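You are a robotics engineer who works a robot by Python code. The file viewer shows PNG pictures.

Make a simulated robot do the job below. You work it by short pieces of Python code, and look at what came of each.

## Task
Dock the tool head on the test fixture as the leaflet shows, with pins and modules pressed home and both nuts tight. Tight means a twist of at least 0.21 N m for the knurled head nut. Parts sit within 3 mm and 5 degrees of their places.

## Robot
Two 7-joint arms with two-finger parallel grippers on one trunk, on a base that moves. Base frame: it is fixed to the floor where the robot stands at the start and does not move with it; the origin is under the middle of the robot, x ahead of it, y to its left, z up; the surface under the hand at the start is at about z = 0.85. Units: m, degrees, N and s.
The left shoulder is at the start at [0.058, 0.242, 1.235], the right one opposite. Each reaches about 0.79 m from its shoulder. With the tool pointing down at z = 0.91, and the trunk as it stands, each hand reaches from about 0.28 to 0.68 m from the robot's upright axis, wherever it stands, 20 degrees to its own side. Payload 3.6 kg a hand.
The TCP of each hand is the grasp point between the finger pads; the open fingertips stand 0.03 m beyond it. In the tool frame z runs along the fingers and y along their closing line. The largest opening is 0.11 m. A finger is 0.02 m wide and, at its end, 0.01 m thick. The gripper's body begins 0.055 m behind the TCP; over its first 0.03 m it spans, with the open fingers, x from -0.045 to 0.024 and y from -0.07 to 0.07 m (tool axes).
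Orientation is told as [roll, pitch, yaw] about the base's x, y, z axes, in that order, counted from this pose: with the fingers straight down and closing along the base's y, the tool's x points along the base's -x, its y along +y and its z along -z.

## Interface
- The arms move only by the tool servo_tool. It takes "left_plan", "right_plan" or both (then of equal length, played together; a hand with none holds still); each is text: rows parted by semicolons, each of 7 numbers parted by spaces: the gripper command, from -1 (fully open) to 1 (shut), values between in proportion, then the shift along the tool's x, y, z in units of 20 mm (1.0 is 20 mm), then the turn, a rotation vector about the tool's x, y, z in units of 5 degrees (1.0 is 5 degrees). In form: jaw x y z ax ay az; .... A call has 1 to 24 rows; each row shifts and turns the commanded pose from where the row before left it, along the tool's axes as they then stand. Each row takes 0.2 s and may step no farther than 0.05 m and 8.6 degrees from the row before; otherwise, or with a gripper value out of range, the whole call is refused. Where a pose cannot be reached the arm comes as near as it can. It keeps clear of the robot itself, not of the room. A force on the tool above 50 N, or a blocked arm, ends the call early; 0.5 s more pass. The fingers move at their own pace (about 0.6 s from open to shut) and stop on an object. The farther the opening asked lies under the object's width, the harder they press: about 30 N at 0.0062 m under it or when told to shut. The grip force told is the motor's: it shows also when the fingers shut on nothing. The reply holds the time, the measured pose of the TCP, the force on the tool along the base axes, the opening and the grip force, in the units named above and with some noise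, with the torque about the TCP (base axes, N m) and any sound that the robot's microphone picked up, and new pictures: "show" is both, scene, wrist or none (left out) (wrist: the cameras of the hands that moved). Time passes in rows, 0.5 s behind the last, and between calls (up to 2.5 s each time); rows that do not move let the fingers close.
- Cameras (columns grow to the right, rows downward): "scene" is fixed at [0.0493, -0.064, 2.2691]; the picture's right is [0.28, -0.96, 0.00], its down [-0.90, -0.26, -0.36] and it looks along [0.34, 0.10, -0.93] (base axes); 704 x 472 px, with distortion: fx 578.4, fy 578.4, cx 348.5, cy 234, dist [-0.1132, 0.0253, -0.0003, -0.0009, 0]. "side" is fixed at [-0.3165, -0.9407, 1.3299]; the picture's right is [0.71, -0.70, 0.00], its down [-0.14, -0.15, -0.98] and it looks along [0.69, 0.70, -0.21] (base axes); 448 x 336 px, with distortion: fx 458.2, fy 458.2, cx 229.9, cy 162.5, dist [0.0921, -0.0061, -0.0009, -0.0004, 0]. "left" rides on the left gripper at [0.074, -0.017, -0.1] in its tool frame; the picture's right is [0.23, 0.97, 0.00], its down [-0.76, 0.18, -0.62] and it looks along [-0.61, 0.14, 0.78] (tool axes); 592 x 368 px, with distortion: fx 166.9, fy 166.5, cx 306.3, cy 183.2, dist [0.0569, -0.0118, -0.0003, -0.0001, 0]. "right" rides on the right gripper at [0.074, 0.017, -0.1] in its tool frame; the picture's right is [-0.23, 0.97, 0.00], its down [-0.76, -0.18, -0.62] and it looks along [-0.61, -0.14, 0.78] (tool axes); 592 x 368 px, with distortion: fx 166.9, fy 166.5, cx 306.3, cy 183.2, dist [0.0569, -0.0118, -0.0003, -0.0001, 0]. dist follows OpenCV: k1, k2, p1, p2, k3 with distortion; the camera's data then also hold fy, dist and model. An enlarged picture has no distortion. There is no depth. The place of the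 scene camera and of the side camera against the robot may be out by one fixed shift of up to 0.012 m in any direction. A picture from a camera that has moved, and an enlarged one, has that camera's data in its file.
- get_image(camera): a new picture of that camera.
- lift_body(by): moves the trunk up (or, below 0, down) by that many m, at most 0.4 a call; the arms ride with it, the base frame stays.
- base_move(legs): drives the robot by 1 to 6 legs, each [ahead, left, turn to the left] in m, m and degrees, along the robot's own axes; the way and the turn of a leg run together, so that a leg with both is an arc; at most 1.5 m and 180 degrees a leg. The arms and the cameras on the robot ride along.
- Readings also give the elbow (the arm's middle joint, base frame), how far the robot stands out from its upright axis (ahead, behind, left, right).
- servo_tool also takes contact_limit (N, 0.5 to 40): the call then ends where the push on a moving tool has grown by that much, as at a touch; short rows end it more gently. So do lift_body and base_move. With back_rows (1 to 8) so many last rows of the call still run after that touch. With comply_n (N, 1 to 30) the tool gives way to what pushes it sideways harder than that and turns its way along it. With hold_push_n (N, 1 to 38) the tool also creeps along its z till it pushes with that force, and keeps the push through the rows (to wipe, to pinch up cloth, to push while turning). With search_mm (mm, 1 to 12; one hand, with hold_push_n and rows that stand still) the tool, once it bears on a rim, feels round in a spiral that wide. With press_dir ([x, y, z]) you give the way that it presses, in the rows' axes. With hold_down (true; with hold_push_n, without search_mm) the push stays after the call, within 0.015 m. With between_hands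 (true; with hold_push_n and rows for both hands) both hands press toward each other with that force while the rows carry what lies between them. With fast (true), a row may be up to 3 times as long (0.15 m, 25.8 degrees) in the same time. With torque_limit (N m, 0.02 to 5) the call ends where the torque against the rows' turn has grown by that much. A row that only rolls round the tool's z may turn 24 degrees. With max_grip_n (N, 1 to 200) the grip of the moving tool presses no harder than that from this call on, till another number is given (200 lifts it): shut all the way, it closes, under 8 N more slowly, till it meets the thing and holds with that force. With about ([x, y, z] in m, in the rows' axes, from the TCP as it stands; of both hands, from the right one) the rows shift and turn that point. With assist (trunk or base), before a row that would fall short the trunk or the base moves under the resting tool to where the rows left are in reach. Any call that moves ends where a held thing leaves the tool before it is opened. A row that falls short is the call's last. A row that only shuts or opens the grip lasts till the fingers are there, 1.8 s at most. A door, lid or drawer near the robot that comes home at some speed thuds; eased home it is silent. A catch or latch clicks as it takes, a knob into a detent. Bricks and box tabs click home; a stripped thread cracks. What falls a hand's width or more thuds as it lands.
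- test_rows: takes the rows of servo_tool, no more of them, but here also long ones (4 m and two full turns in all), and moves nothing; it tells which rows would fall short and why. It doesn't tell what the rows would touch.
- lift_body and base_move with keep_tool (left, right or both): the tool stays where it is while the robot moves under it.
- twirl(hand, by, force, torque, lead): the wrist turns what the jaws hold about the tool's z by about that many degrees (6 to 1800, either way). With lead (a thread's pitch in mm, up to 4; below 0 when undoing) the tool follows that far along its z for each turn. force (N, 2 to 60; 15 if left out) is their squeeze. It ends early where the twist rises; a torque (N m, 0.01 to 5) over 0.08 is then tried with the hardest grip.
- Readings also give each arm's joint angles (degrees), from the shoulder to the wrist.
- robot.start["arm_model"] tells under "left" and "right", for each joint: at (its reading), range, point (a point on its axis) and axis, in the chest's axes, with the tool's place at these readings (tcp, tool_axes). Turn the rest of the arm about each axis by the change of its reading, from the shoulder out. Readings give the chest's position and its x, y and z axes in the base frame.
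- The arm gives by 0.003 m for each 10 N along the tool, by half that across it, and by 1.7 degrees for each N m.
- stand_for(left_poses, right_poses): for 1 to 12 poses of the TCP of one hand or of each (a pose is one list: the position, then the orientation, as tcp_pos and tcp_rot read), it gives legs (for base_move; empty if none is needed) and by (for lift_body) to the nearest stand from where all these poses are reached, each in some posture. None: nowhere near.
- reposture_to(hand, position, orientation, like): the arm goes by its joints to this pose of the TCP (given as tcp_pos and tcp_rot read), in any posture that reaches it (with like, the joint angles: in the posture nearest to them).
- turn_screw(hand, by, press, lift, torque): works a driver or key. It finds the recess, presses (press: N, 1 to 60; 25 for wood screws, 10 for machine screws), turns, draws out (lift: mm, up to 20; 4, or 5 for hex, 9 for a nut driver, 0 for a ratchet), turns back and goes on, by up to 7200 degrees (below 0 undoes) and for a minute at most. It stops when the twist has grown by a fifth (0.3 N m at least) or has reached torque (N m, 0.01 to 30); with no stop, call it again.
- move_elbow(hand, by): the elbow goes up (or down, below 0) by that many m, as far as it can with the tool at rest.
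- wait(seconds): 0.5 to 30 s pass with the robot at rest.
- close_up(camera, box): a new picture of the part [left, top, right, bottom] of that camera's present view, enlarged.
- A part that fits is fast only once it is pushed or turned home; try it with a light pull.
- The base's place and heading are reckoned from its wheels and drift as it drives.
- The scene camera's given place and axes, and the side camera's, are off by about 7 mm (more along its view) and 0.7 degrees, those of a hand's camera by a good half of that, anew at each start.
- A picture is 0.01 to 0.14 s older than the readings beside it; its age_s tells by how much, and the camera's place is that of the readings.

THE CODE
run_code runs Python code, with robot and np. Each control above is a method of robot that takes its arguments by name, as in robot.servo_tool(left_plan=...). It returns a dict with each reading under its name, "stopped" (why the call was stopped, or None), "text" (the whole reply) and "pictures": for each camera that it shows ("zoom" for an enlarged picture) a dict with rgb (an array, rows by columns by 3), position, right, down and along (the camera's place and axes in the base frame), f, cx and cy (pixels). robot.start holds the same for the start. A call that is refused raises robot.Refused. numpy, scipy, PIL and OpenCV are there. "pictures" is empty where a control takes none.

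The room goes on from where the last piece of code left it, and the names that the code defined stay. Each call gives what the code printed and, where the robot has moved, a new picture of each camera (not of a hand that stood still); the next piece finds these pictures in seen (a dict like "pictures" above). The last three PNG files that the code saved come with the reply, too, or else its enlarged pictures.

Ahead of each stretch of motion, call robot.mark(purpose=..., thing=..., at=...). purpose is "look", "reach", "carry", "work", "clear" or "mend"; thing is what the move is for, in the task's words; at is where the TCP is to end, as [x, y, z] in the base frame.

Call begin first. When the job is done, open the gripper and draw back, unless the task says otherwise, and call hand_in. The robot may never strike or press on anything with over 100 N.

Request:
begin()

```text
The code runs in /workdir/runs/start0.
time: 0.0
left_tcp_pos: [0.3225, 0.4583, 1.2457]
left_tcp_rot: [0.0, 0.0, 0.1]
left_contact_force: [0.2, -0.4, 0.8]
left_torque: [-0.02, 0.01, 0.01]
left_opening: 0.1099
left_grasp_force: 0.1
left_joint angles: [21.0, 132.1, -9.4, 109.2, 163.3, -102.9, 40.2]
left_elbow: [0.031, 0.4766, 1.4377]
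right_tcp_pos: [0.3463, 0.0373, 1.1911]
right_tcp_rot: [0.0, 0.0, -0.1]
right_contact_force: [0.4, -0.2, 0.8]
right_torque: [-0.01, -0.02, -0.01]
right_opening: 0.11
right_grasp_force: 0.0
right_joint angles: [129.9, 6.8, -96.8, 100.9, 152.9, -98.6, 119.9]
right_elbow: [0.3172, -0.2501, 1.408]
trunk travel left (down, up): [-0.35, 0.413]
robot x, y, heading: [-0.0018, 0.0021, -0.2]
stands out: [0.408, 0.27, 0.547, 0.31]
chest position: [0.0389, -0.0006, 1.2378]
chest axes: [[0.9943, 0.0, -0.1067], [0.0, 1.0, -0.0002], [0.1067, 0.0002, 0.9943]]
at 0 s; pictures: scene, right, left, side
```

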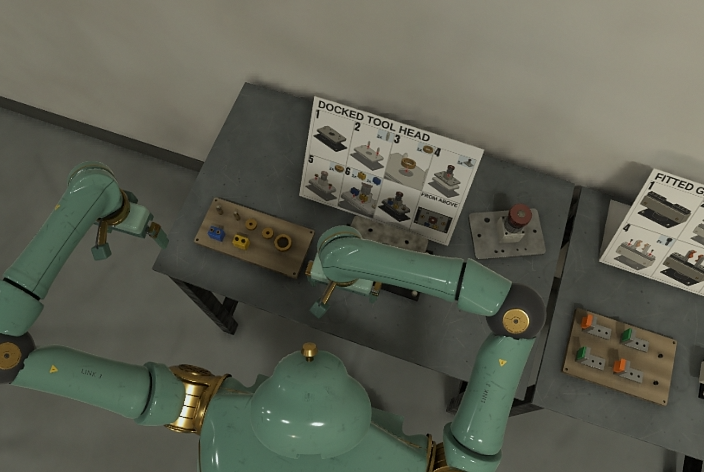

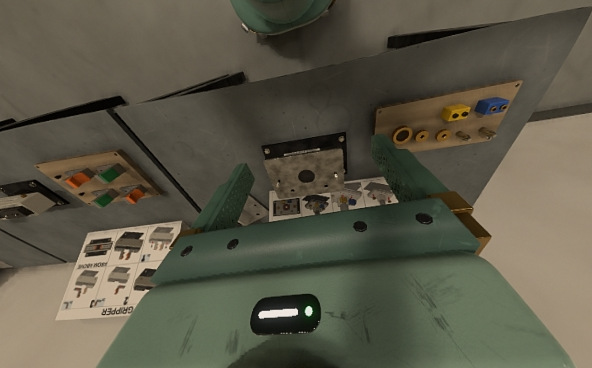

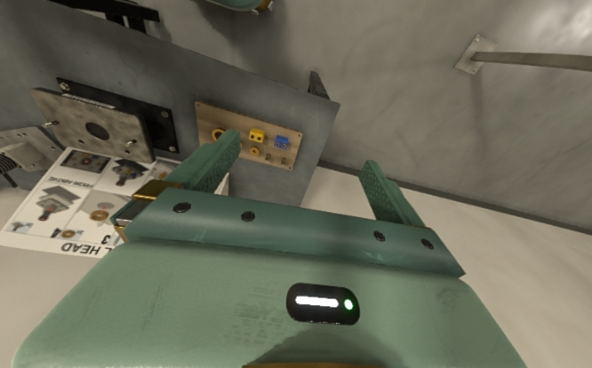

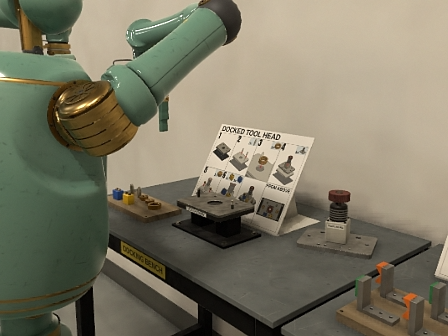

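```python
from PIL import Image
def sv(p,name):
    Image.fromarray(np.asarray(p['rgb']).astype('uint8')).save(name)
def cu(cam,box,name):
    r=robot.close_up(camera=cam,box=box)
    p=r['pictures']['zoom']; sv(p,name); 
    print({k:(v if k!='rgb' else v.shape) for k,v in p.items()})
    return p
z1=cu('scene',[295,90,495,250],'a.png')
z2=cu('scene',[300,105,400,175],'b.png')
z3=cu('scene',[380,130,480,200],'c.png')
print(robot.start.keys())
```

```text
{'position': array([ 0.0493, -0.064 ,  2.2691]), 'right': array([ 0.2777, -0.9607,  0.    ]), 'down': array([-0.8979, -0.2595, -0.3556]), 'along': array([ 0.3417,  0.0988, -0.9346]), 'f': 1688.2, 'cx': 213.5, 'cy': 426.4, 'age_s': 0.086, 'rgb': (474, 704, 3)}
{'position': array([ 0.0493, -0.064 ,  2.2691]), 'right': array([ 0.2777, -0.9607,  0.    ]), 'down': array([-0.8979, -0.2595, -0.3556]), 'along': array([ 0.3417,  0.0988, -0.9346]), 'f': 3873.7, 'cx': 341.4, 'cy': 869.3, 'age_s': 0.086, 'rgb': (474, 704, 3)}
{'position': array([ 0.0493, -0.064 ,  2.2691]), 'right': array([ 0.2777, -0.9607,  0.    ]), 'down': array([-0.8979, -0.2595, -0.3556]), 'along': array([ 0.3417,  0.0988, -0.9346]), 'f': 3859.4, 'cx': -196.4, 'cy': 700.5, 'age_s': 0.086, 'rgb': (474, 704, 3)}
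dict_keys(['stopped', 'text', 'time', 'left_tcp_pos', 'left_tcp_rot', 'left_contact_force', 'left_torque', 'left_opening', 'left_grasp_force', 'left_joint angles', 'left_elbow', 'right_tcp_pos', 'right_tcp_rot', 'right_contact_force', 'right_torque', 'right_opening', 'right_grasp_force', 'right_joint angles', 'right_elbow', 'trunk travel left (down, up)', 'robot x, y, heading', 'stands out', 'chest position', 'chest axes', 'pictures', 'arm_model'])
at 0 s; pictures: a.png, b.png, c.png
```

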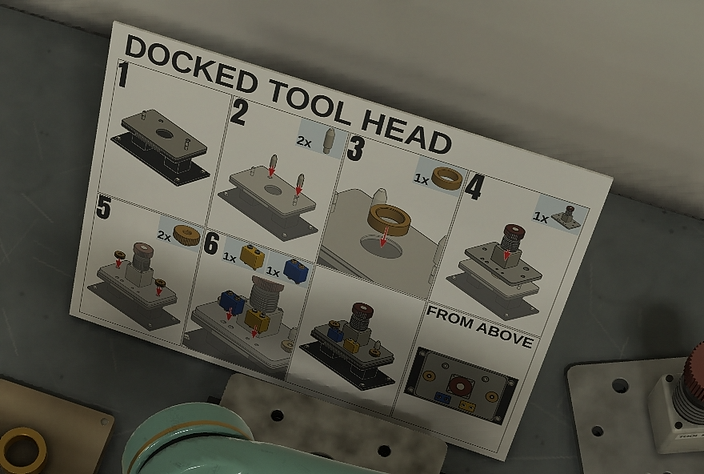

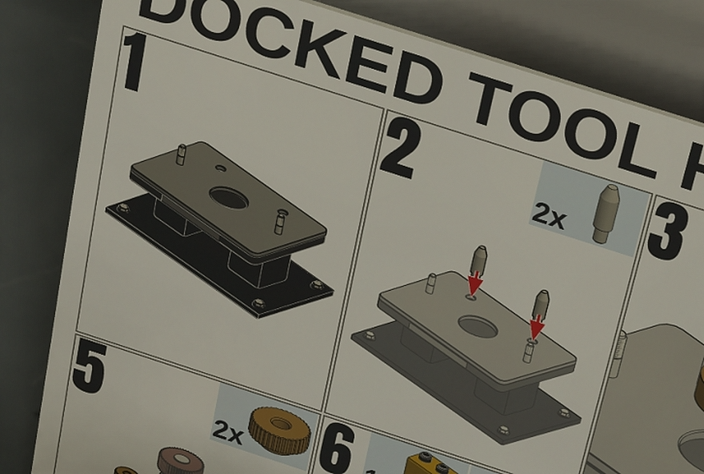

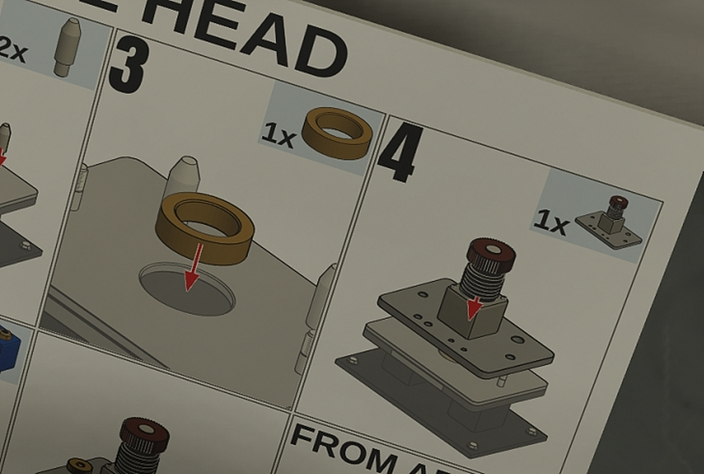

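```python
z2=cu('scene',[298,150,388,215],'a.png')
z3=cu('scene',[370,175,460,240],'b.png')
z4=cu('scene',[185,190,320,285],'c.png')
```

```text
{'position': array([ 0.0493, -0.064 ,  2.2691]), 'right': array([ 0.2777, -0.9607,  0.    ]), 'down': array([-0.8979, -0.2595, -0.3556]), 'along': array([ 0.3417,  0.0988, -0.9346]), 'f': 4198.2, 'cx': 391.9, 'cy': 611.4, 'age_s': 0.086, 'rgb': (474, 704, 3)}
{'position': array([ 0.0493, -0.064 ,  2.2691]), 'right': array([ 0.2777, -0.9607,  0.    ]), 'down': array([-0.8979, -0.2595, -0.3556]), 'along': array([ 0.3417,  0.0988, -0.9346]), 'f': 4187.0, 'cx': -132.1, 'cy': 429.5, 'age_s': 0.086, 'rgb': (474, 704, 3)}
{'position': array([ 0.0493, -0.064 ,  2.2691]), 'right': array([ 0.2777, -0.9607,  0.    ]), 'down': array([-0.8979, -0.2595, -0.3556]), 'along': array([ 0.3417,  0.0988, -0.9346]), 'f': 2854.5, 'cx': 829.6, 'cy': 219.2, 'age_s': 0.086, 'rgb': (474, 704, 3)}
at 0 s; pictures: a.png, b.png, c.png
```

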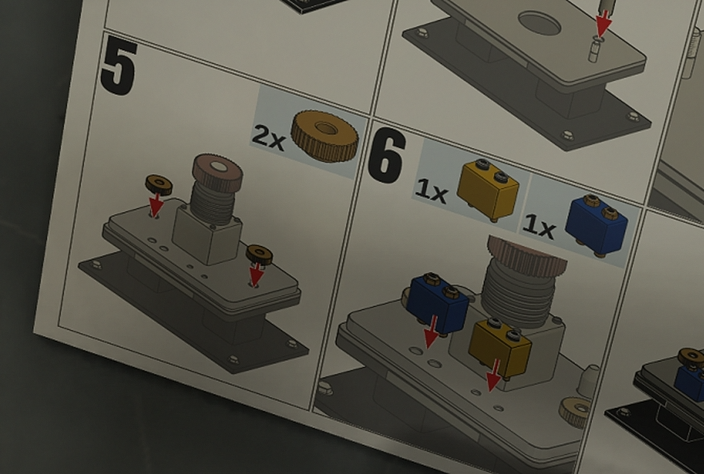

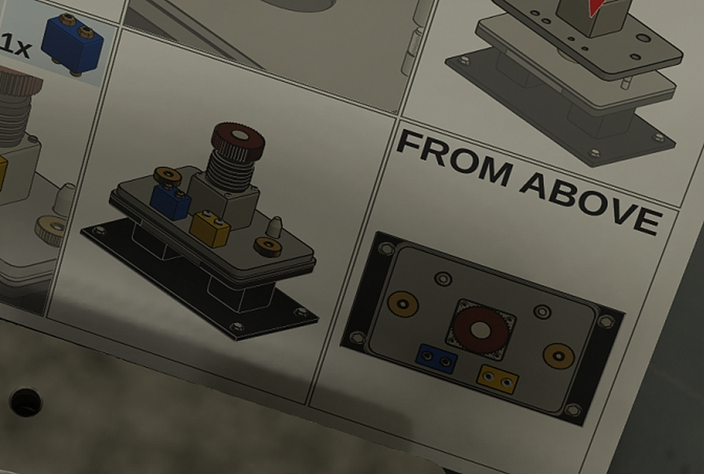

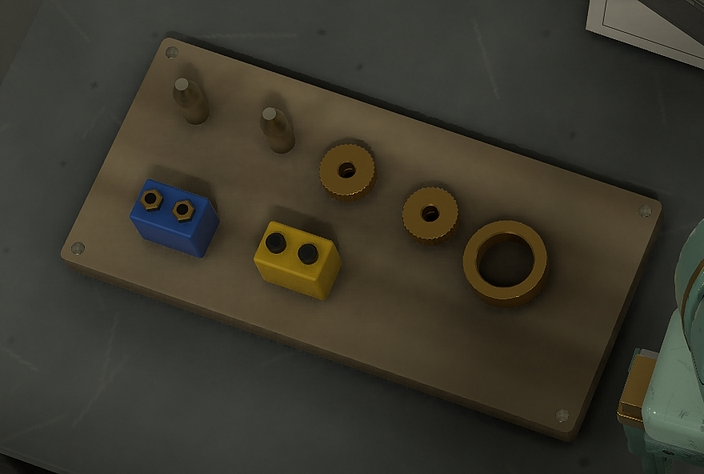

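```python
z5=cu('scene',[460,190,560,265],'a.png')
z6=cu('side',[170,180,270,255],'b.png')
z7=cu('side',[290,180,390,260],'c.png')
```

```text
{'position': array([ 0.0493, -0.064 ,  2.2691]), 'right': array([ 0.2777, -0.9607,  0.    ]), 'down': array([-0.8979, -0.2595, -0.3556]), 'along': array([ 0.3417,  0.0988, -0.9346]), 'f': 3595.7, 'cx': -664.9, 'cy': 277.7, 'age_s': 0.086, 'rgb': (474, 704, 3)}
{'position': array([-0.3165, -0.9407,  1.3299]), 'right': array([ 0.7112, -0.703 ,  0.    ]), 'down': array([-0.145 , -0.1467, -0.9785]), 'along': array([ 0.6878,  0.6959, -0.2063]), 'f': 2041.0, 'cx': 267.7, 'cy': -78.1, 'age_s': 0.079, 'rgb': (333, 448, 3)}
{'position': array([-0.3165, -0.9407,  1.3299]), 'right': array([ 0.7112, -0.703 ,  0.    ]), 'down': array([-0.145 , -0.1467, -0.9785]), 'along': array([ 0.6878,  0.6959, -0.2063]), 'f': 1912.9, 'cx': -231.6, 'cy': -72.5, 'age_s': 0.079, 'rgb': (333, 448, 3)}
at 0 s; pictures: a.png, b.png, c.png
```

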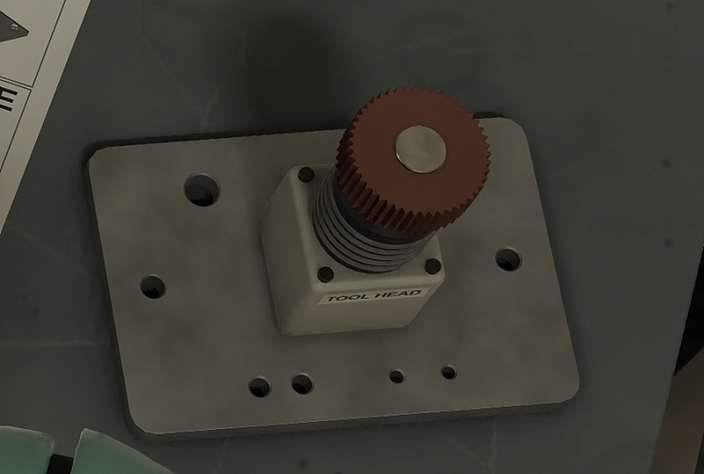

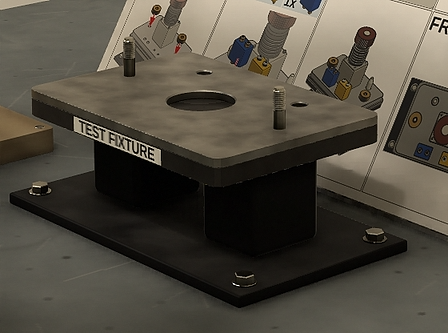

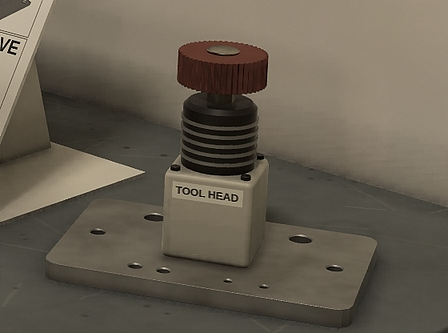

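```python
z8=cu('side',[100,175,180,230],'a.png')
z9=cu('right',[365,70,535,165],'b.png')
z10=cu('right',[250,120,370,205],'c.png')
print(robot.start['arm_model'])
```

```text
{'position': array([-0.3165, -0.9407,  1.3299]), 'right': array([ 0.7112, -0.703 ,  0.    ]), 'down': array([-0.145 , -0.1467, -0.9785]), 'along': array([ 0.6878,  0.6959, -0.2063]), 'f': 2594.0, 'cx': 729.7, 'cy': -59.4, 'age_s': 0.079, 'rgb': (333, 448, 3)}
{'position': array([0.2741, 0.0548, 1.292 ]), 'right': array([2.271e-01, 9.739e-01, 4.000e-04]), 'down': array([ 0.7613, -0.1779,  0.6235]), 'along': array([ 0.6073, -0.1413, -0.7819]), 'f': 624.3, 'cx': -213.7, 'cy': 424.8, 'age_s': 0.084, 'rgb': (373, 592, 3)}
{'position': array([0.2741, 0.0548, 1.292 ]), 'right': array([2.271e-01, 9.739e-01, 4.000e-04]), 'down': array([ 0.7613, -0.1779,  0.6235]), 'along': array([ 0.6073, -0.1413, -0.7819]), 'f': 735.3, 'cx': 279.8, 'cy': 276.8, 'age_s': 0.084, 'rgb': (373, 592, 3)}
{'left': {'at': [21.04, 132.08, -9.44, 109.16, 163.3, -102.86, 40.22], 'range': [[-66.0, 170.0], [-23.0, 147.0], [-147.0, 147.0], [2.0, 144.0], [-164.0, 164.0], [-164.0, 164.0], [-172.0, 172.0]], 'point': [[0.0195, 0.1734, 0.0003], [0.0195, 0.2415, 0.0003], [-0.003, 0.3109, 0.0588], [-0.0275, 0.4762, 0.2025], [0.0663, 0.4848, 0.2241], [0.2602, 0.4574, 0.2284], [0.266, 0.4574, 0.1737]], 'axis': [[0.0, -1.0, -0.0002], [0.9332, -0.0001, 0.3594], [0.2409, -0.7421, -0.6256], [0.1101, 0.6613, -0.742], [-0.9899, 0.1398, -0.0222], [-0.6086, -0.662, 0.4376], [-0.1065, -0.0004, 0.9943]], 'slides': [False, False, False, False, False, False, False], 'tcp': [0.2804, 0.4575, 0.0395], 'tool_axes': [[-0.9943, -0.001, -0.1065], [-0.001, 1.0, 0.0003], [0.1065, 0.0004, -0.9943]]}, 'right': {'at': [129.91, 6.77, -96.85, 100.94, 152.87, -98.57, 119.92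], 'range': [[-66.0, 170.0], [-23.0, 147.0], [-147.0, 147.0], [2.0, 144.0], [-164.0, 164.0], [-164.0, 164.0], [-172.0, 172.0]], 'point': [[0.0195, -0.1739, 0.0002], [0.0195, -0.242, 0.0002], [0.0908, -0.253, 0.0598], [0.2619, -0.25, 0.1986], [0.2864, -0.1567, 0.2041], [0.2901, 0.0373, 0.1774], [0.296, 0.0373, 0.1227]], 'axis': [[0.0, -1.0, -0.0002], [0.6419, 0.0002, -0.7668], [0.7614, -0.1181, 0.6374], [-0.6265, 0.1183, 0.7704], [0.0189, 0.9904, -0.1367], [0.8, 0.4323, -0.4161], [0.1079, 0.0005, -0.9942]], 'slides': [False, False, False, False, False, False, False], 'tcp': [0.3106, 0.0374, -0.0115], 'tool_axes': [[-0.9942, -0.0001, -0.1079], [-0.0002, 1.0, 0.0005], [0.1079, 0.0005, -0.9942]]}}
at 0 s; pictures: a.png, b.png, c.png
```

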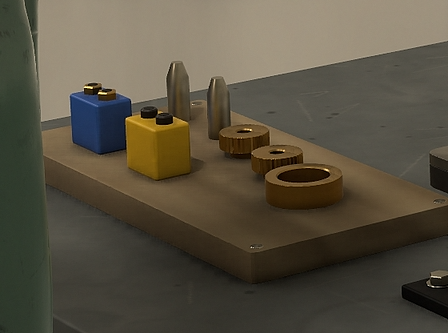

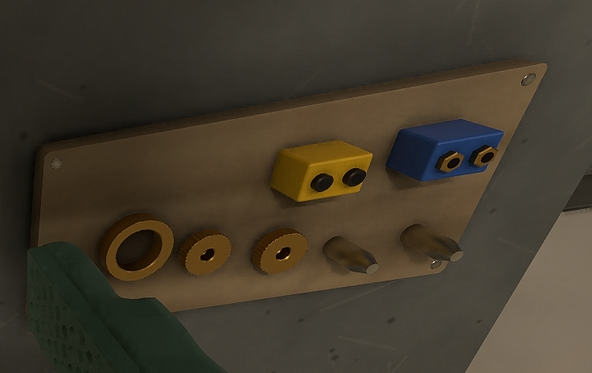

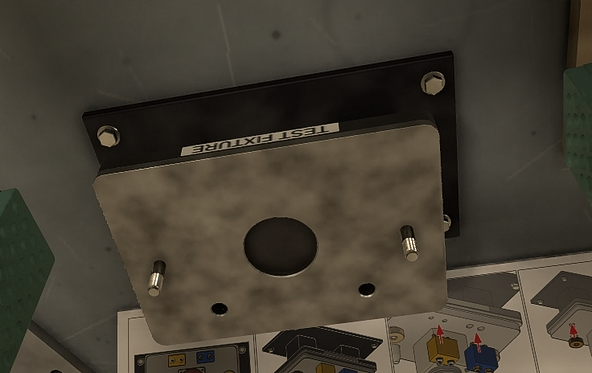

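```python
import cv2
from scipy.spatial.transform import Rotation as Rot
from scipy.optimize import least_squares
def ray(p,u,v):
    d=np.asarray(p['along'])+(u-p['cx'])/p['f']*np.asarray(p['right'])+(v-p['cy'])/p['f']*np.asarray(p['down'])
    return np.asarray(p['position']),d/np.linalg.norm(d)
def onz(p,u,v,z):
    o,d=ray(p,u,v); return o+d*(z-o[2])/d[2]
def proj(p,X):
    q=np.asarray(X)-p['position']; w=q@p['along']
    return np.stack([p['cx']+p['f']*(q@p['right'])/w, p['cy']+p['f']*(q@p['down'])/w],-1)
def tri(obs):
    A=np.zeros((3,3));b=np.zeros(3);R=[]
    for p,u,v in obs:
        o,d=ray(p,u,v); M=np.eye(3)-np.outer(d,d); A+=M;b+=M@o;R.append((M,o))
    X=np.linalg.solve(A,b)
    return X,[round(float(np.linalg.norm(M@(X-o))*1000),1) for M,o in R]
def cu(cam,box,name=None,scale=1):
    r=robot.close_up(camera=cam,box=box)
    p=r['pictures']['zoom']
    if name:
        im=Image.fromarray(np.asarray(p['rgb']).astype('uint8'))
        if scale!=1: im=im.resize((im.width*scale,im.height*scale),Image.LANCZOS)
        im.save(name)
    return p
np.set_printoptions(precision=4,suppress=True)
s1=cu('scene',[205,198,265,238],'a.png')
s2=cu('side',[122,180,162,210],'b.png',2)
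l1=cu('left',[190,90,310,180],'c.png',2)
for p in (s1,s2,l1): print({k:v for k,v in p.items() if k!='rgb'})
```

```text
{'position': array([ 0.0493, -0.064 ,  2.2691]), 'right': array([ 0.2777, -0.9607,  0.    ]), 'down': array([-0.8979, -0.2595, -0.3556]), 'along': array([ 0.3417,  0.0988, -0.9346]), 'f': 6694.6, 'cx': 1672.1, 'cy': 423.0, 'age_s': 0.086}
{'position': array([-0.3165, -0.9407,  1.3299]), 'right': array([ 0.7112, -0.703 ,  0.    ]), 'down': array([-0.145 , -0.1467, -0.9785]), 'along': array([ 0.6878,  0.6959, -0.2063]), 'f': 5093.9, 'cx': 1196.8, 'cy': -193.9, 'age_s': 0.079}
{'position': array([0.2506, 0.4409, 1.3464]), 'right': array([-0.2272,  0.9738,  0.    ]), 'down': array([0.7619, 0.1776, 0.6229]), 'along': array([ 0.6067,  0.1415, -0.7823]), 'f': 702.0, 'cx': 526.9, 'cy': 386.2, 'age_s': 0.089}
at 0 s; pictures: a.png, b.png, c.png
```

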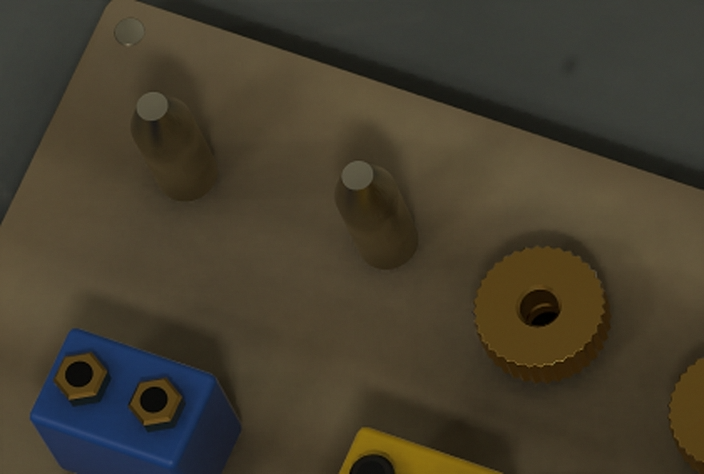

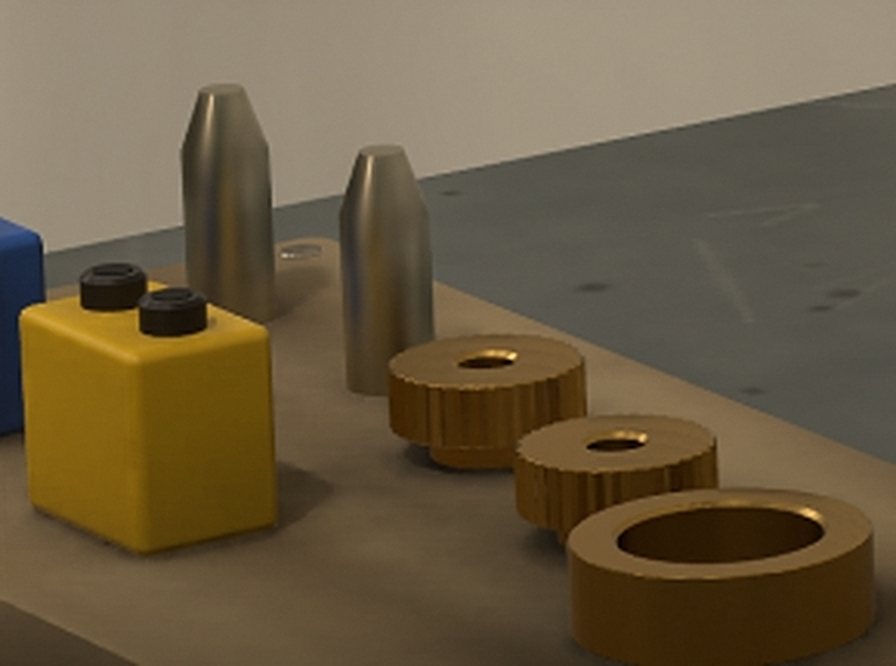

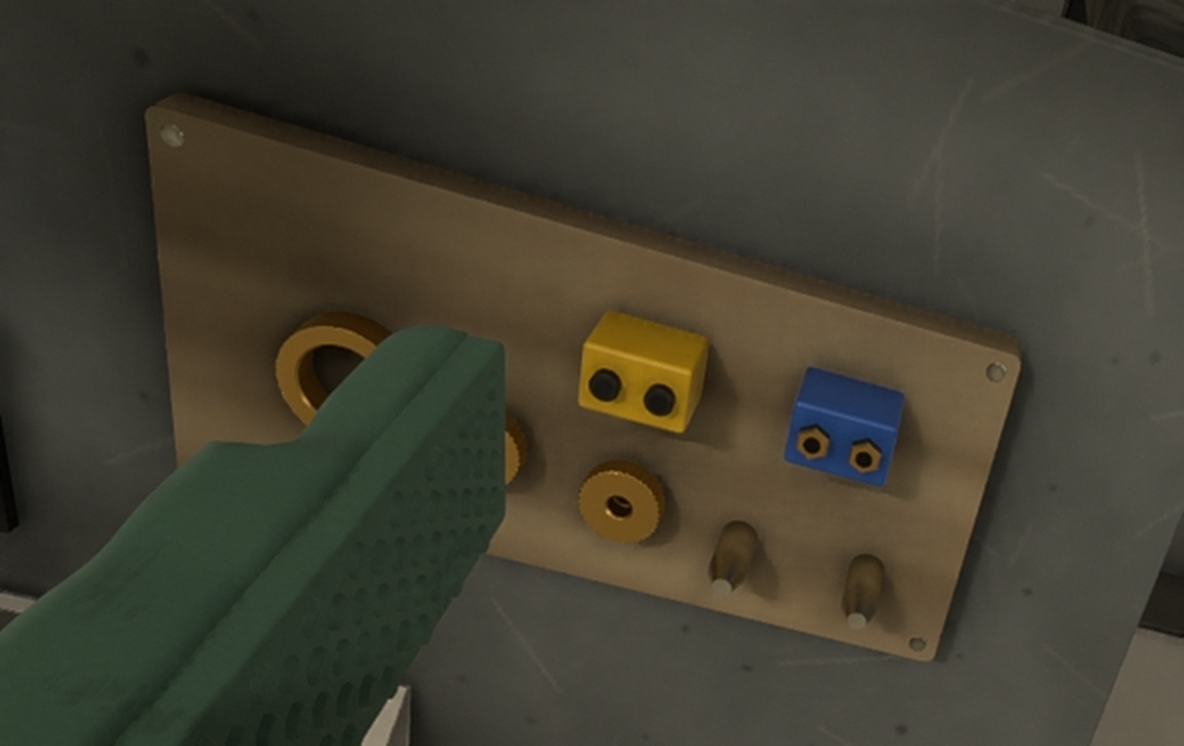

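```python
def h(u,v,s=2): return ((u+.5)/s-.5,(v+.5)/s-.5)
OBS=[]
def meta(p): return {k:(np.array(v) if hasattr(v,'__len__') else v) for k,v in p.items() if k!='rgb'}
def add(cam,p,d,s=1,sig=1.0):
    m=meta(p)
    for k,(u,v) in d.items():
        u,v=h(u,v,s); OBS.append((cam,m,k,u,v,sig))
add('scene',z4,dict(pin1=(181,85),pin2=(268.5,114),nut1=(346.5,170),nut2=(430,213),ring=(505,260),bA=(150.5,199),bB=(183,210),yA=(275,242),yB=(308,253),tFL=(171.5,52),tFR=(645.5,211),tNL=(78,248),tNR=(562.5,415.5)))
add('right',z9,dict(pin1=(456.5,256.5),pin2=(372,268.5),nut1=(283.5,253),nut2=(207.5,255),ring=(139,250),bA=(487,157),bB=(453,163),yA=(355.5,178),yB=(323,183.5),tNL=(528.5,79),tNR=(55.5,162)))
add('left',l1,dict(pin1=(857,620),pin2=(722,587),nut1=(619,507),bA=(864,459),bB=(812,444),yA=(658,402),yB=(604,386),tNR=(173,135),tNL=(996,372),tFL=(917,644)),2)
add('side',s2,dict(pin1=(221,89),pin2=(380,150),nut1=(487,360),nut2=(616,442),ring=(720,532),yA=(112,271),yB=(173,296),tFL=(300,251)),2,2)
add('side',z8,dict(tNR=(256,245.5),tFR=(439,202),bA=(92.5,85),bB=(106.5,90.5)))
add('side',z6,dict(stL=(128.5,39),stR=(279.5,88.5),hL=(204.5,72),hR=(299,104),cen=(201,99.5),boNL=(39,183),boNR=(244,274),boFR=(374.5,230.5)))
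add('right',z10,dict(stL=(411.5,257),stR=(153.5,292),hL=(367,290),hR=(219.5,309.5),cen=(280.5,247),boNL=(433,84.5),boNR=(106.5,137)))
add('scene',z1,dict(hL=(277.5,415.5),hR=(384,451.5)))
names=sorted(set(o[2] for o in OBS))
for n in names:
    ob=[(o[1],o[3],o[4]) for o in OBS if o[2]==n]
    if len(ob)>1: print(n,*tri(ob))
```

```text
bA [0.4682 0.4196 0.9162] [10.3, 3.8, 7.2, 12.3]
bB [0.4672 0.4019 0.9161] [10.4, 3.8, 7.3, 12.2]
boNL [0.4843 0.099  0.8729] [8.5, 8.5]
boNR [ 0.4751 -0.1093  0.8682] [8.7, 8.7]
cen [ 0.5349 -0.0077  0.9412] [9.1, 9.1]
hL [0.5677 0.0309 0.9453] [13.0, 10.9, 10.1]
hR [ 0.5636 -0.0628  0.9429] [12.9, 11.1, 11.4]
nut1 [0.519  0.3362 0.8928] [10.7, 5.3, 6.8, 13.3]
nut2 [0.5039 0.2794 0.8998] [7.3, 7.6, 11.9]
pin1 [0.5312 0.4265 0.9175] [9.9, 4.3, 7.0, 13.1]
pin2 [0.5289 0.378  0.9164] [10.2, 4.6, 6.9, 13.1]
ring [0.4909 0.2354 0.898 ] [7.5, 8.2, 11.9]
stL [0.539  0.0669 0.967 ] [8.3, 8.3]
stR [ 0.5322 -0.0835  0.9649] [8.5, 8.5]
tFL [0.5621 0.4503 0.8793] [10.3, 7.3, 11.4]
tFR [0.541  0.1711 0.8841] [8.6, 8.6]
tNL [0.4397 0.4607 0.8789] [8.5, 2.2, 6.5]
tNR [0.4286 0.1906 0.8761] [11.7, 5.0, 6.5, 12.2]
yA [0.4646 0.3513 0.9147] [10.7, 3.7, 7.3, 12.5]
yB [0.4638 0.3337 0.9142] [10.8, 3.9, 7.4, 12.7]
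at 0 s; pictures: none, as the robot has not moved
```

```python
CAMS=['scene','side','left','right']
CAL={c:np.zeros(6) for c in CAMS}
PTS={}
def camR(m):
    R=np.stack([m['right'],m['down'],m['along']],1); U,_,Vt=np.linalg.svd(R); return U@Vt
def fix(cam,p,cal=None):
    c=(cal or CAL)[cam]; R=camR(p)
    R2=R@Rot.from_rotvec(c[3:]).as_matrix()
    q=dict(p); q['position']=np.asarray(p['position'])+R@c[:3]; q['right'],q['down'],q['along']=R2.T
    return q
LEVEL=[['tFL','tFR','tNL','tNR'],['pin1','pin2'],['nut1','nut2'],['bA','bB'],['yA','yB'],['hL','hR','cen'],['stL','stR'],['boNL','boNR','boFR','boFL']]
EXTRA=[]
def BA(verbose=True):
    names=[n for n in sorted(set(o[2] for o in OBS)) if len(set((o[0],tuple(np.round(o[1]['position'],2))) for o in OBS if o[2]==n))>1]
    idx={n:i for i,n in enumerate(names)}
    ob=[o for o in OBS if o[2] in idx]
    X0=[PTS[n] if n in PTS else tri([(o[1],o[3],o[4]) for o in ob if o[2]==n])[0] for n in names]
    views=sorted(set((o[0],)+tuple(np.round(o[1]['position'],4)) for o in ob if o[0] in('left','right')))
    vi=np.array([views.index((o[0],)+tuple(np.round(o[1]['position'],4))) if o[0] in('left','right') else len(views) for o in ob])
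    ci=np.array([CAMS.index(o[0]) for o in ob]); pi=np.array([idx[o[2]] for o in ob])
    Rs=np.array([camR(o[1]) for o in ob]); Ps=np.array([o[1]['position'] for o in ob])
    f=np.array([o[1]['f'] for o in ob]); uv=np.array([[(o[3]-o[1]['cx']),(o[4]-o[1]['cy'])] for o in ob]); sg=np.array([o[5] for o in ob])
    nP=3*len(names)
    x0=np.concatenate([np.concatenate([CAL[c] for c in CAMS]),np.ravel(X0),np.zeros(6*len(views))])
    pri=np.concatenate([[.005,.005,.008]+[np.radians(.5)]*3]*2+[[.0028,.0028,.004]+[np.radians(.28)]*3]*2)
    vpri=np.tile([.0002]*3+[np.radians(.04)]*3,len(views))
    def pres(x):
        C=x[:24].reshape(4,6); X=x[24:24+nP].reshape(-1,3); V=np.vstack([x[24+nP:].reshape(-1,6),np.zeros(6)])
        c=C[ci]+V[vi]
        q=np.einsum('nij,ni->nj',Rs,X[pi]-Ps)-c[:,:3]
        q=Rot.from_rotvec(c[:,3:]).inv().apply(q)
        return f[:,None]*q[:,:2]/q[:,2:]-uv
    def res(x):
        X=x[24:24+nP].reshape(-1,3)
        r=[(pres(x)/sg[:,None]).ravel(),x[:24]/pri,x[24+nP:]/vpri]
        for L in LEVEL:
            z=np.array([X[idx[n],2] for n in L if n in idx])
            if len(z)>1: r.append((z-z.mean())/.0001)
        P={n:X[idx[n]] for n in names}; C={c:x[6*i:6*i+6] for i,c in enumerate(CAMS)}
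        for e in EXTRA: r.append(np.ravel(e(P,C)))
        return np.concatenate(r)
    s=least_squares(res,x0,loss='soft_l1',f_scale=2,x_scale=0.001)
    cov=np.linalg.inv(s.jac.T@s.jac); sd=np.sqrt(np.diag(cov))
    for i,c in enumerate(CAMS):
        CAL[c]=s.x[6*i:6*i+6].copy()
        if verbose: print(c,np.round(CAL[c][:3]*1000,1),np.round(np.degrees(CAL[c][3:]),2),'sd',np.round(sd[6*i:6*i+3]*1000,1),np.round(np.degrees(sd[6*i+3:6*i+6]),2))
    pr=pres(s.x)
    for n in names:
        i=idx[n]; PTS[n]=s.x[24+3*i:27+3*i].copy()
        if verbose is True or (verbose and n in verbose): print(n,PTS[n],'sd',np.round(sd[24+3*i:27+3*i]*1000,1),'res',np.round(np.linalg.norm(pr[pi==i],axis=1),1))
    print('cost',s.cost,len(ob))
BA()
```

```text
scene [-1.3 -4.8 -1. ] [ 0.36 -0.08 -0.21] sd [4.5 5.1 5.1] [0.22 0.19 0.19]
side [-3.7  6.7  2.1] [-0.2  -0.24 -0.16] sd [4.3 4.1 6.4] [0.16 0.17 0.22]
left [-0.2  0.3 -1.5] [ 0.09  0.15 -0.29] sd [2.5 2.3 2.9] [0.23 0.25 0.2 ]
right [-1.2  0.4 -0.3] [-0.27 -0.54 -0.02] sd [2.3 2.3 2.8] [0.24 0.21 0.16]
bA [0.4739 0.4267 0.9044] sd [3.2 2.9 3.7] res [0.3 0.5 0.2 0.6]
bB [0.4729 0.4086 0.9044] sd [3.2 2.8 3.7] res [0.6 0.8 0.3 0.1]
boNL [0.482  0.0979 0.8644] sd [3.1 2.5 3.7] res [0.8 0.2]
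boNR [ 0.47   -0.1127  0.8644] sd [3.1 2.8 3.7] res [0.7 0.9]
cen [ 0.5303 -0.01    0.9365] sd [3.1 2.6 3.6] res [0.6 0.6]
hL [0.575  0.0351 0.9365] sd [3.3 2.5 3.6] res [0.3 0.5 0.6]
hR [ 0.5693 -0.06    0.9365] sd [3.2 2.7 3.6] res [0.3 0.6 1.1]
nut1 [0.525  0.3414 0.8825] sd [3.3 2.7 3.8] res [0.2 0.5 0.3 0.9]
nut2 [0.5143 0.2912 0.8825] sd [3.2 2.6 3.8] res [0.2 0.2 0.1]
pin1 [0.5382 0.434  0.9056] sd [3.4 3.  3.7] res [0.6 0.6 0.1 0.5]
pin2 [0.5354 0.3842 0.9056] sd [3.4 2.8 3.7] res [0.5 0.3 0.3 0.1]
ring [0.5006 0.2455 0.8816] sd [3.2 2.5 3.8] res [0.3 0.6 0.3]
stL [0.5351 0.0652 0.9614] sd [3.1 2.5 3.5] res [0.9 0.8]
stR [ 0.5267 -0.0858  0.9614] sd [3.1 2.7 3.5] res [0.4 0.4]
tFL [0.568  0.4594 0.868 ] sd [3.6 3.1 3.8] res [0.5 0.9 1.2]
tFR [0.5519 0.1863 0.868 ] sd [3.3 2.5 3.8] res [0.6 0.8]
tNL [0.4482 0.4661 0.868 ] sd [3.2 3.1 3.8] res [0.5 0.5 0.1]
tNR [0.4324 0.1929 0.868 ] sd [3.  2.4 3.8] res [0.6 0.6 0.1 0.8]
yA [0.4698 0.3566 0.9041] sd [3.1 2.6 3.6] res [0.4 0.7 0.2 1.1]
yB [0.4688 0.3385 0.9041] sd [3.1 2.6 3.6] res [0.1 0.5 0.9 1.2]
cost 13.826526058690636 62
at 0 s; pictures: none, as the robot has not moved
```

```python
R0=np.array([[-1,0,0],[0,1,0],[0,0,-1.]])
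def rotm(rpy): return Rot.from_euler('xyz',rpy,degrees=True).as_matrix()@R0
def rpy(R): return Rot.from_matrix(R@R0.T).as_euler('xyz',degrees=True)
last=robot.start
def pose(hand,r=None):
    r=r or last
    return np.array(r[hand+'_tcp_pos']),rotm(r[hand+'_tcp_rot'])
from PIL import ImageDraw
def draw(p,pts,name,scale=2,lines=(),gamma=1.0):
    a=np.asarray(p['rgb']).astype(float)
    if gamma!=1: a=255*(a/255)**gamma
    im=Image.fromarray(a.astype('uint8')); im=im.resize((im.width*scale,im.height*scale),Image.LANCZOS)
    d=ImageDraw.Draw(im)
    for X in pts:
        u,v=(proj(p,X)+.5)*scale-.5
        d.line([u-5,v,u+5,v],fill=(255,0,0)); d.line([u,v-5,u,v+5],fill=(255,0,0))
    for L in lines:
        uv=(proj(p,np.array(L))+.5)*scale-.5
        d.line([tuple(x) for x in uv],fill=(0,255,255))
    im.save(name)
P,R=pose('left')
tips=[P+R@np.array([x,y,z]) for x in(-.01,.01) for y in(-.065,-.055,.055,.065) for z in (0.03,)]+[P+R@np.array([x,y,0]) for x in(-.01,.01) for y in(-.055,.055)]
f1=cu('left',[160,120,280,195]); f2=cu('left',[330,150,450,225])
draw(fix('left',f1),tips,'a.png',gamma=.7); draw(fix('left',f2),tips,'b.png',gamma=.7)
r=robot.get_image(camera='left'); print(r.keys(), r['text'])
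```

```text
dict_keys(['stopped', 'text', 'taken', 'pictures']) taken
at 0 s; pictures: a.png, b.png
```

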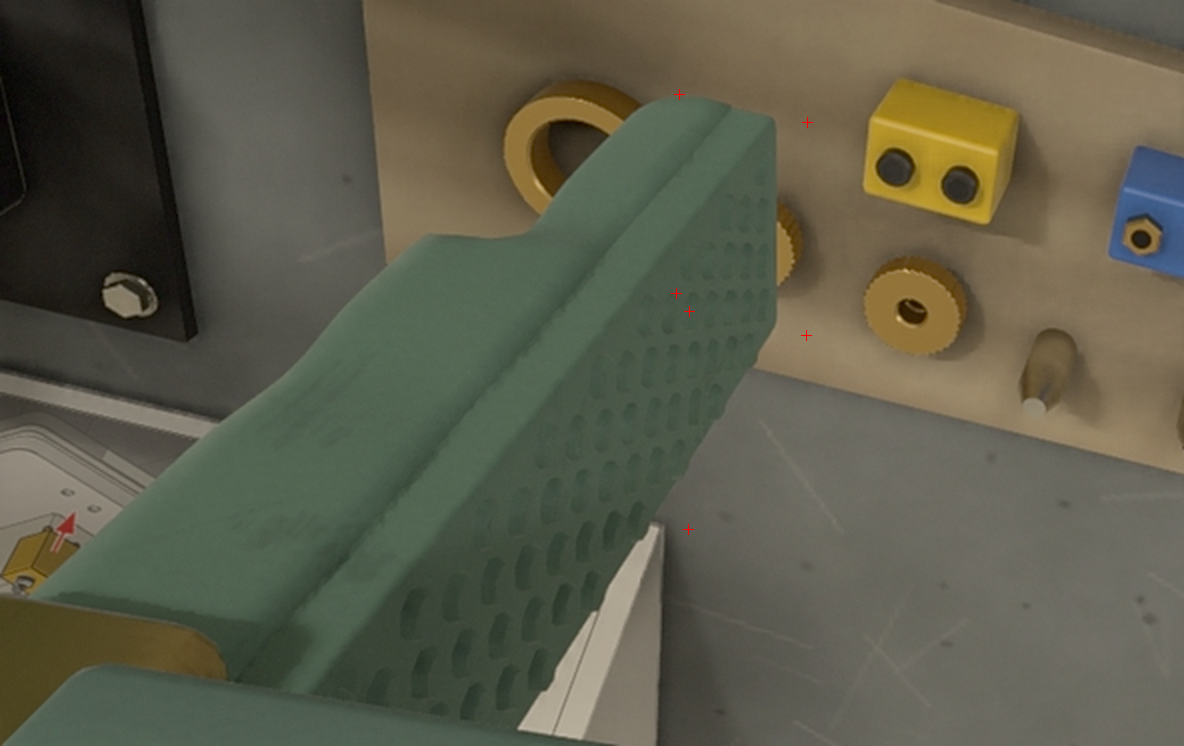

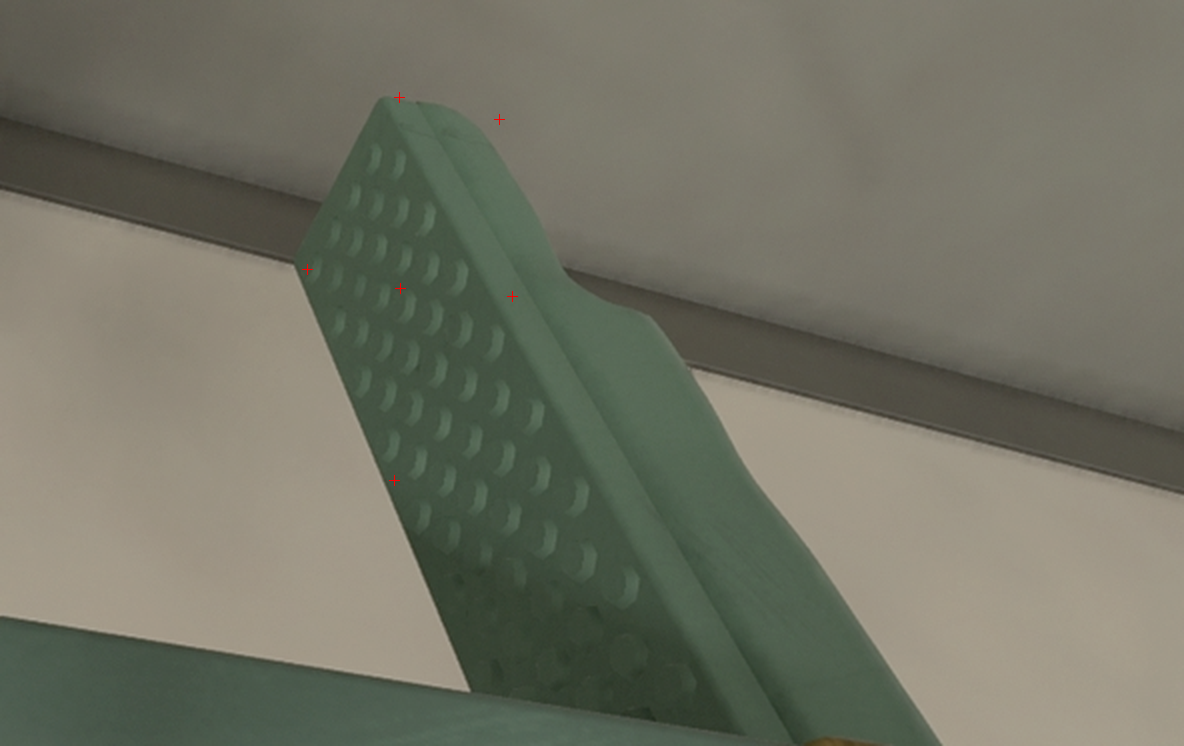

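```python
P,R=pose('right')
tips=[P+R@np.array([x,y,z]) for x in(-.01,.01) for y in(-.055,.055) for z in (0.03,0)]
f3=cu('right',[165,150,285,225]); f4=cu('right',[335,120,455,195])
draw(fix('right',f3),tips,'a.png',gamma=.7); draw(fix('right',f4),tips,'b.png',gamma=.7)
```

```text
at 0 s; pictures: a.png, b.png
```

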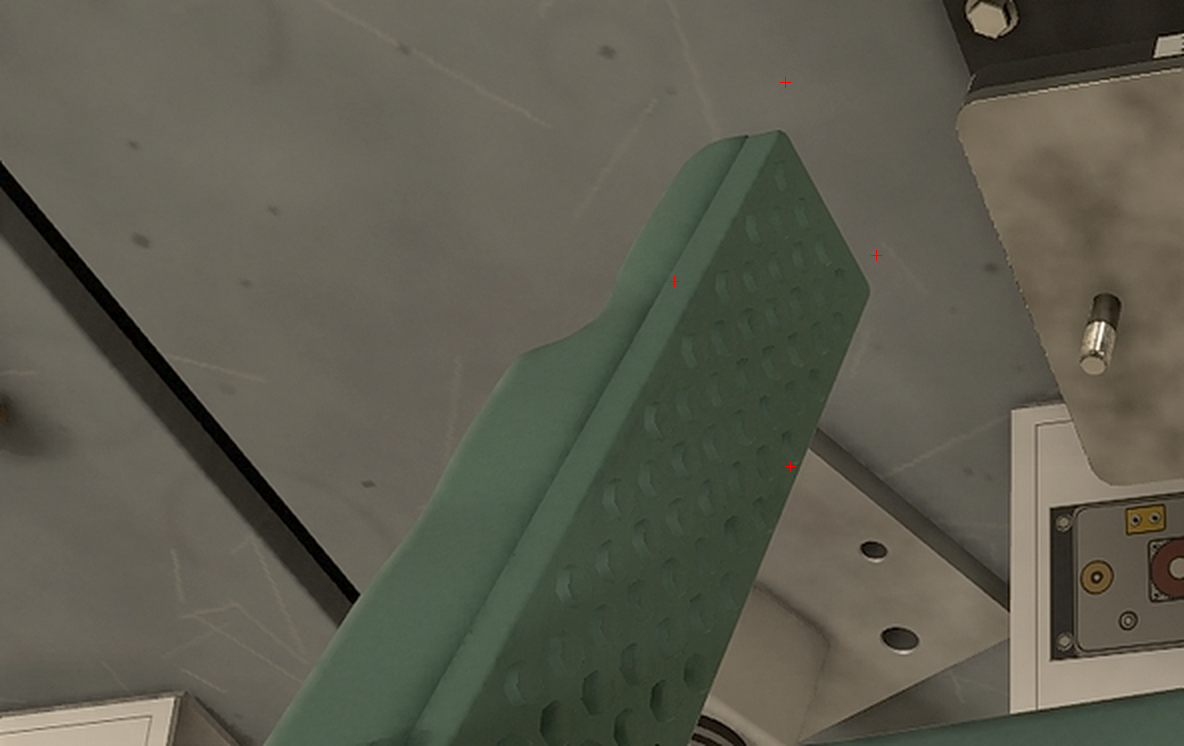

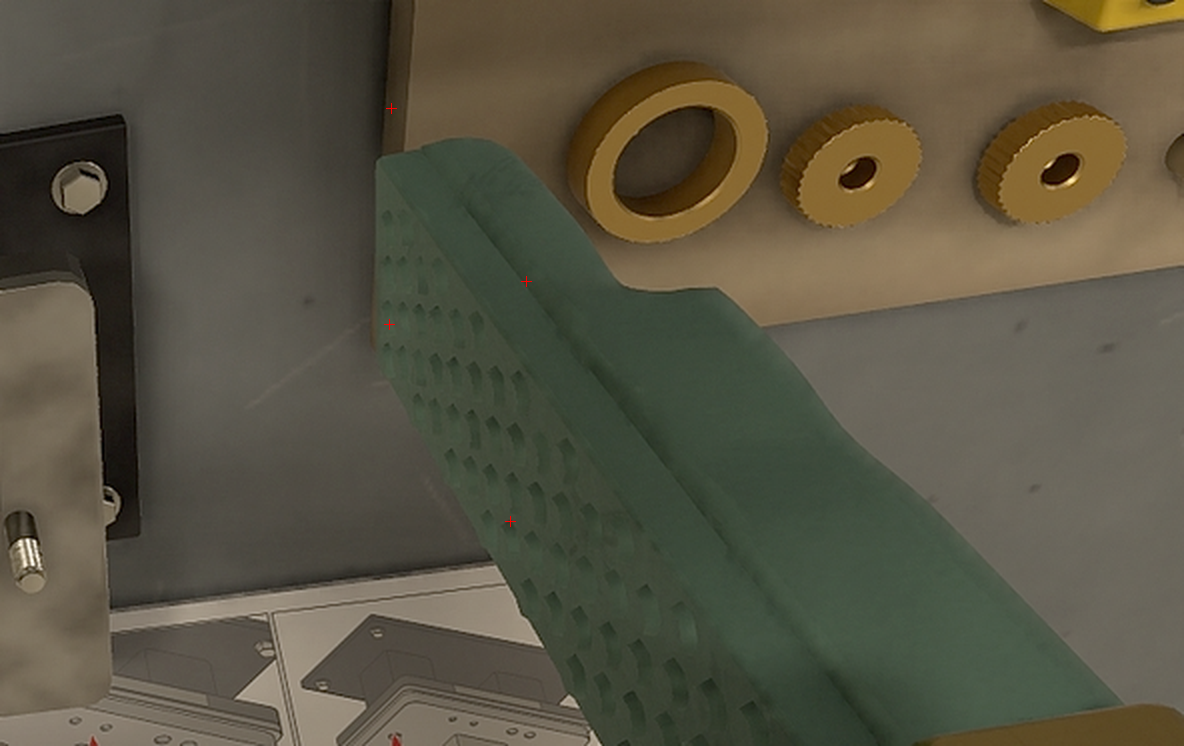

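```python
def tipsof(hand,r=None):
    r=r or last
    P,R=pose(hand,r); w=r[hand+'_opening']/2
    return [P+R@np.array([x,y,.03]) for x in(-.01,.01) for y in(-w,w)]
tt=tipsof('left')+tipsof('right')
g1=cu('scene',[85,205,180,270]); g2=cu('side',[140,95,195,140]); g3=cu('scene',[295,285,355,325])
draw(fix('scene',g1),tt,'a.png',gamma=.7); draw(fix('side',g2),tt,'b.png',gamma=.7);draw(fix('scene',g3),tt,'c.png',1,gamma=.7)
for g,c in((g1,'scene'),(g2,'side'),(g3,'scene')): print(np.round(proj(fix(c,g),np.array(tt)),1))
```

```text
[[ 575.   245.7]
 [ 209.6  142.6]
 [ 546.3  311.2]
 [ 179.1  206.8]
 [2059.8  634.7]
 [1685.4  527.9]
 [2040.4  701.5]
 [1664.   593.4]]
[[-459.7   33.2]
 [-577.3   19.2]
 [-505.9   35.7]
 [-622.1   21.5]
 [ 202.2  263.3]
 [  17.9  231.7]
 [ 153.1  269.2]
 [ -30.2  236.8]]
[[-1572.9  -538.7]
 [-2177.2  -709.2]
 [-1620.2  -430.4]
 [-2227.8  -603.1]
 [  883.4   104.7]
 [  264.1   -71.8]
 [  851.3   215.3]
 [  228.6    36.5]]
at 0 s; pictures: a.png, b.png, c.png
```

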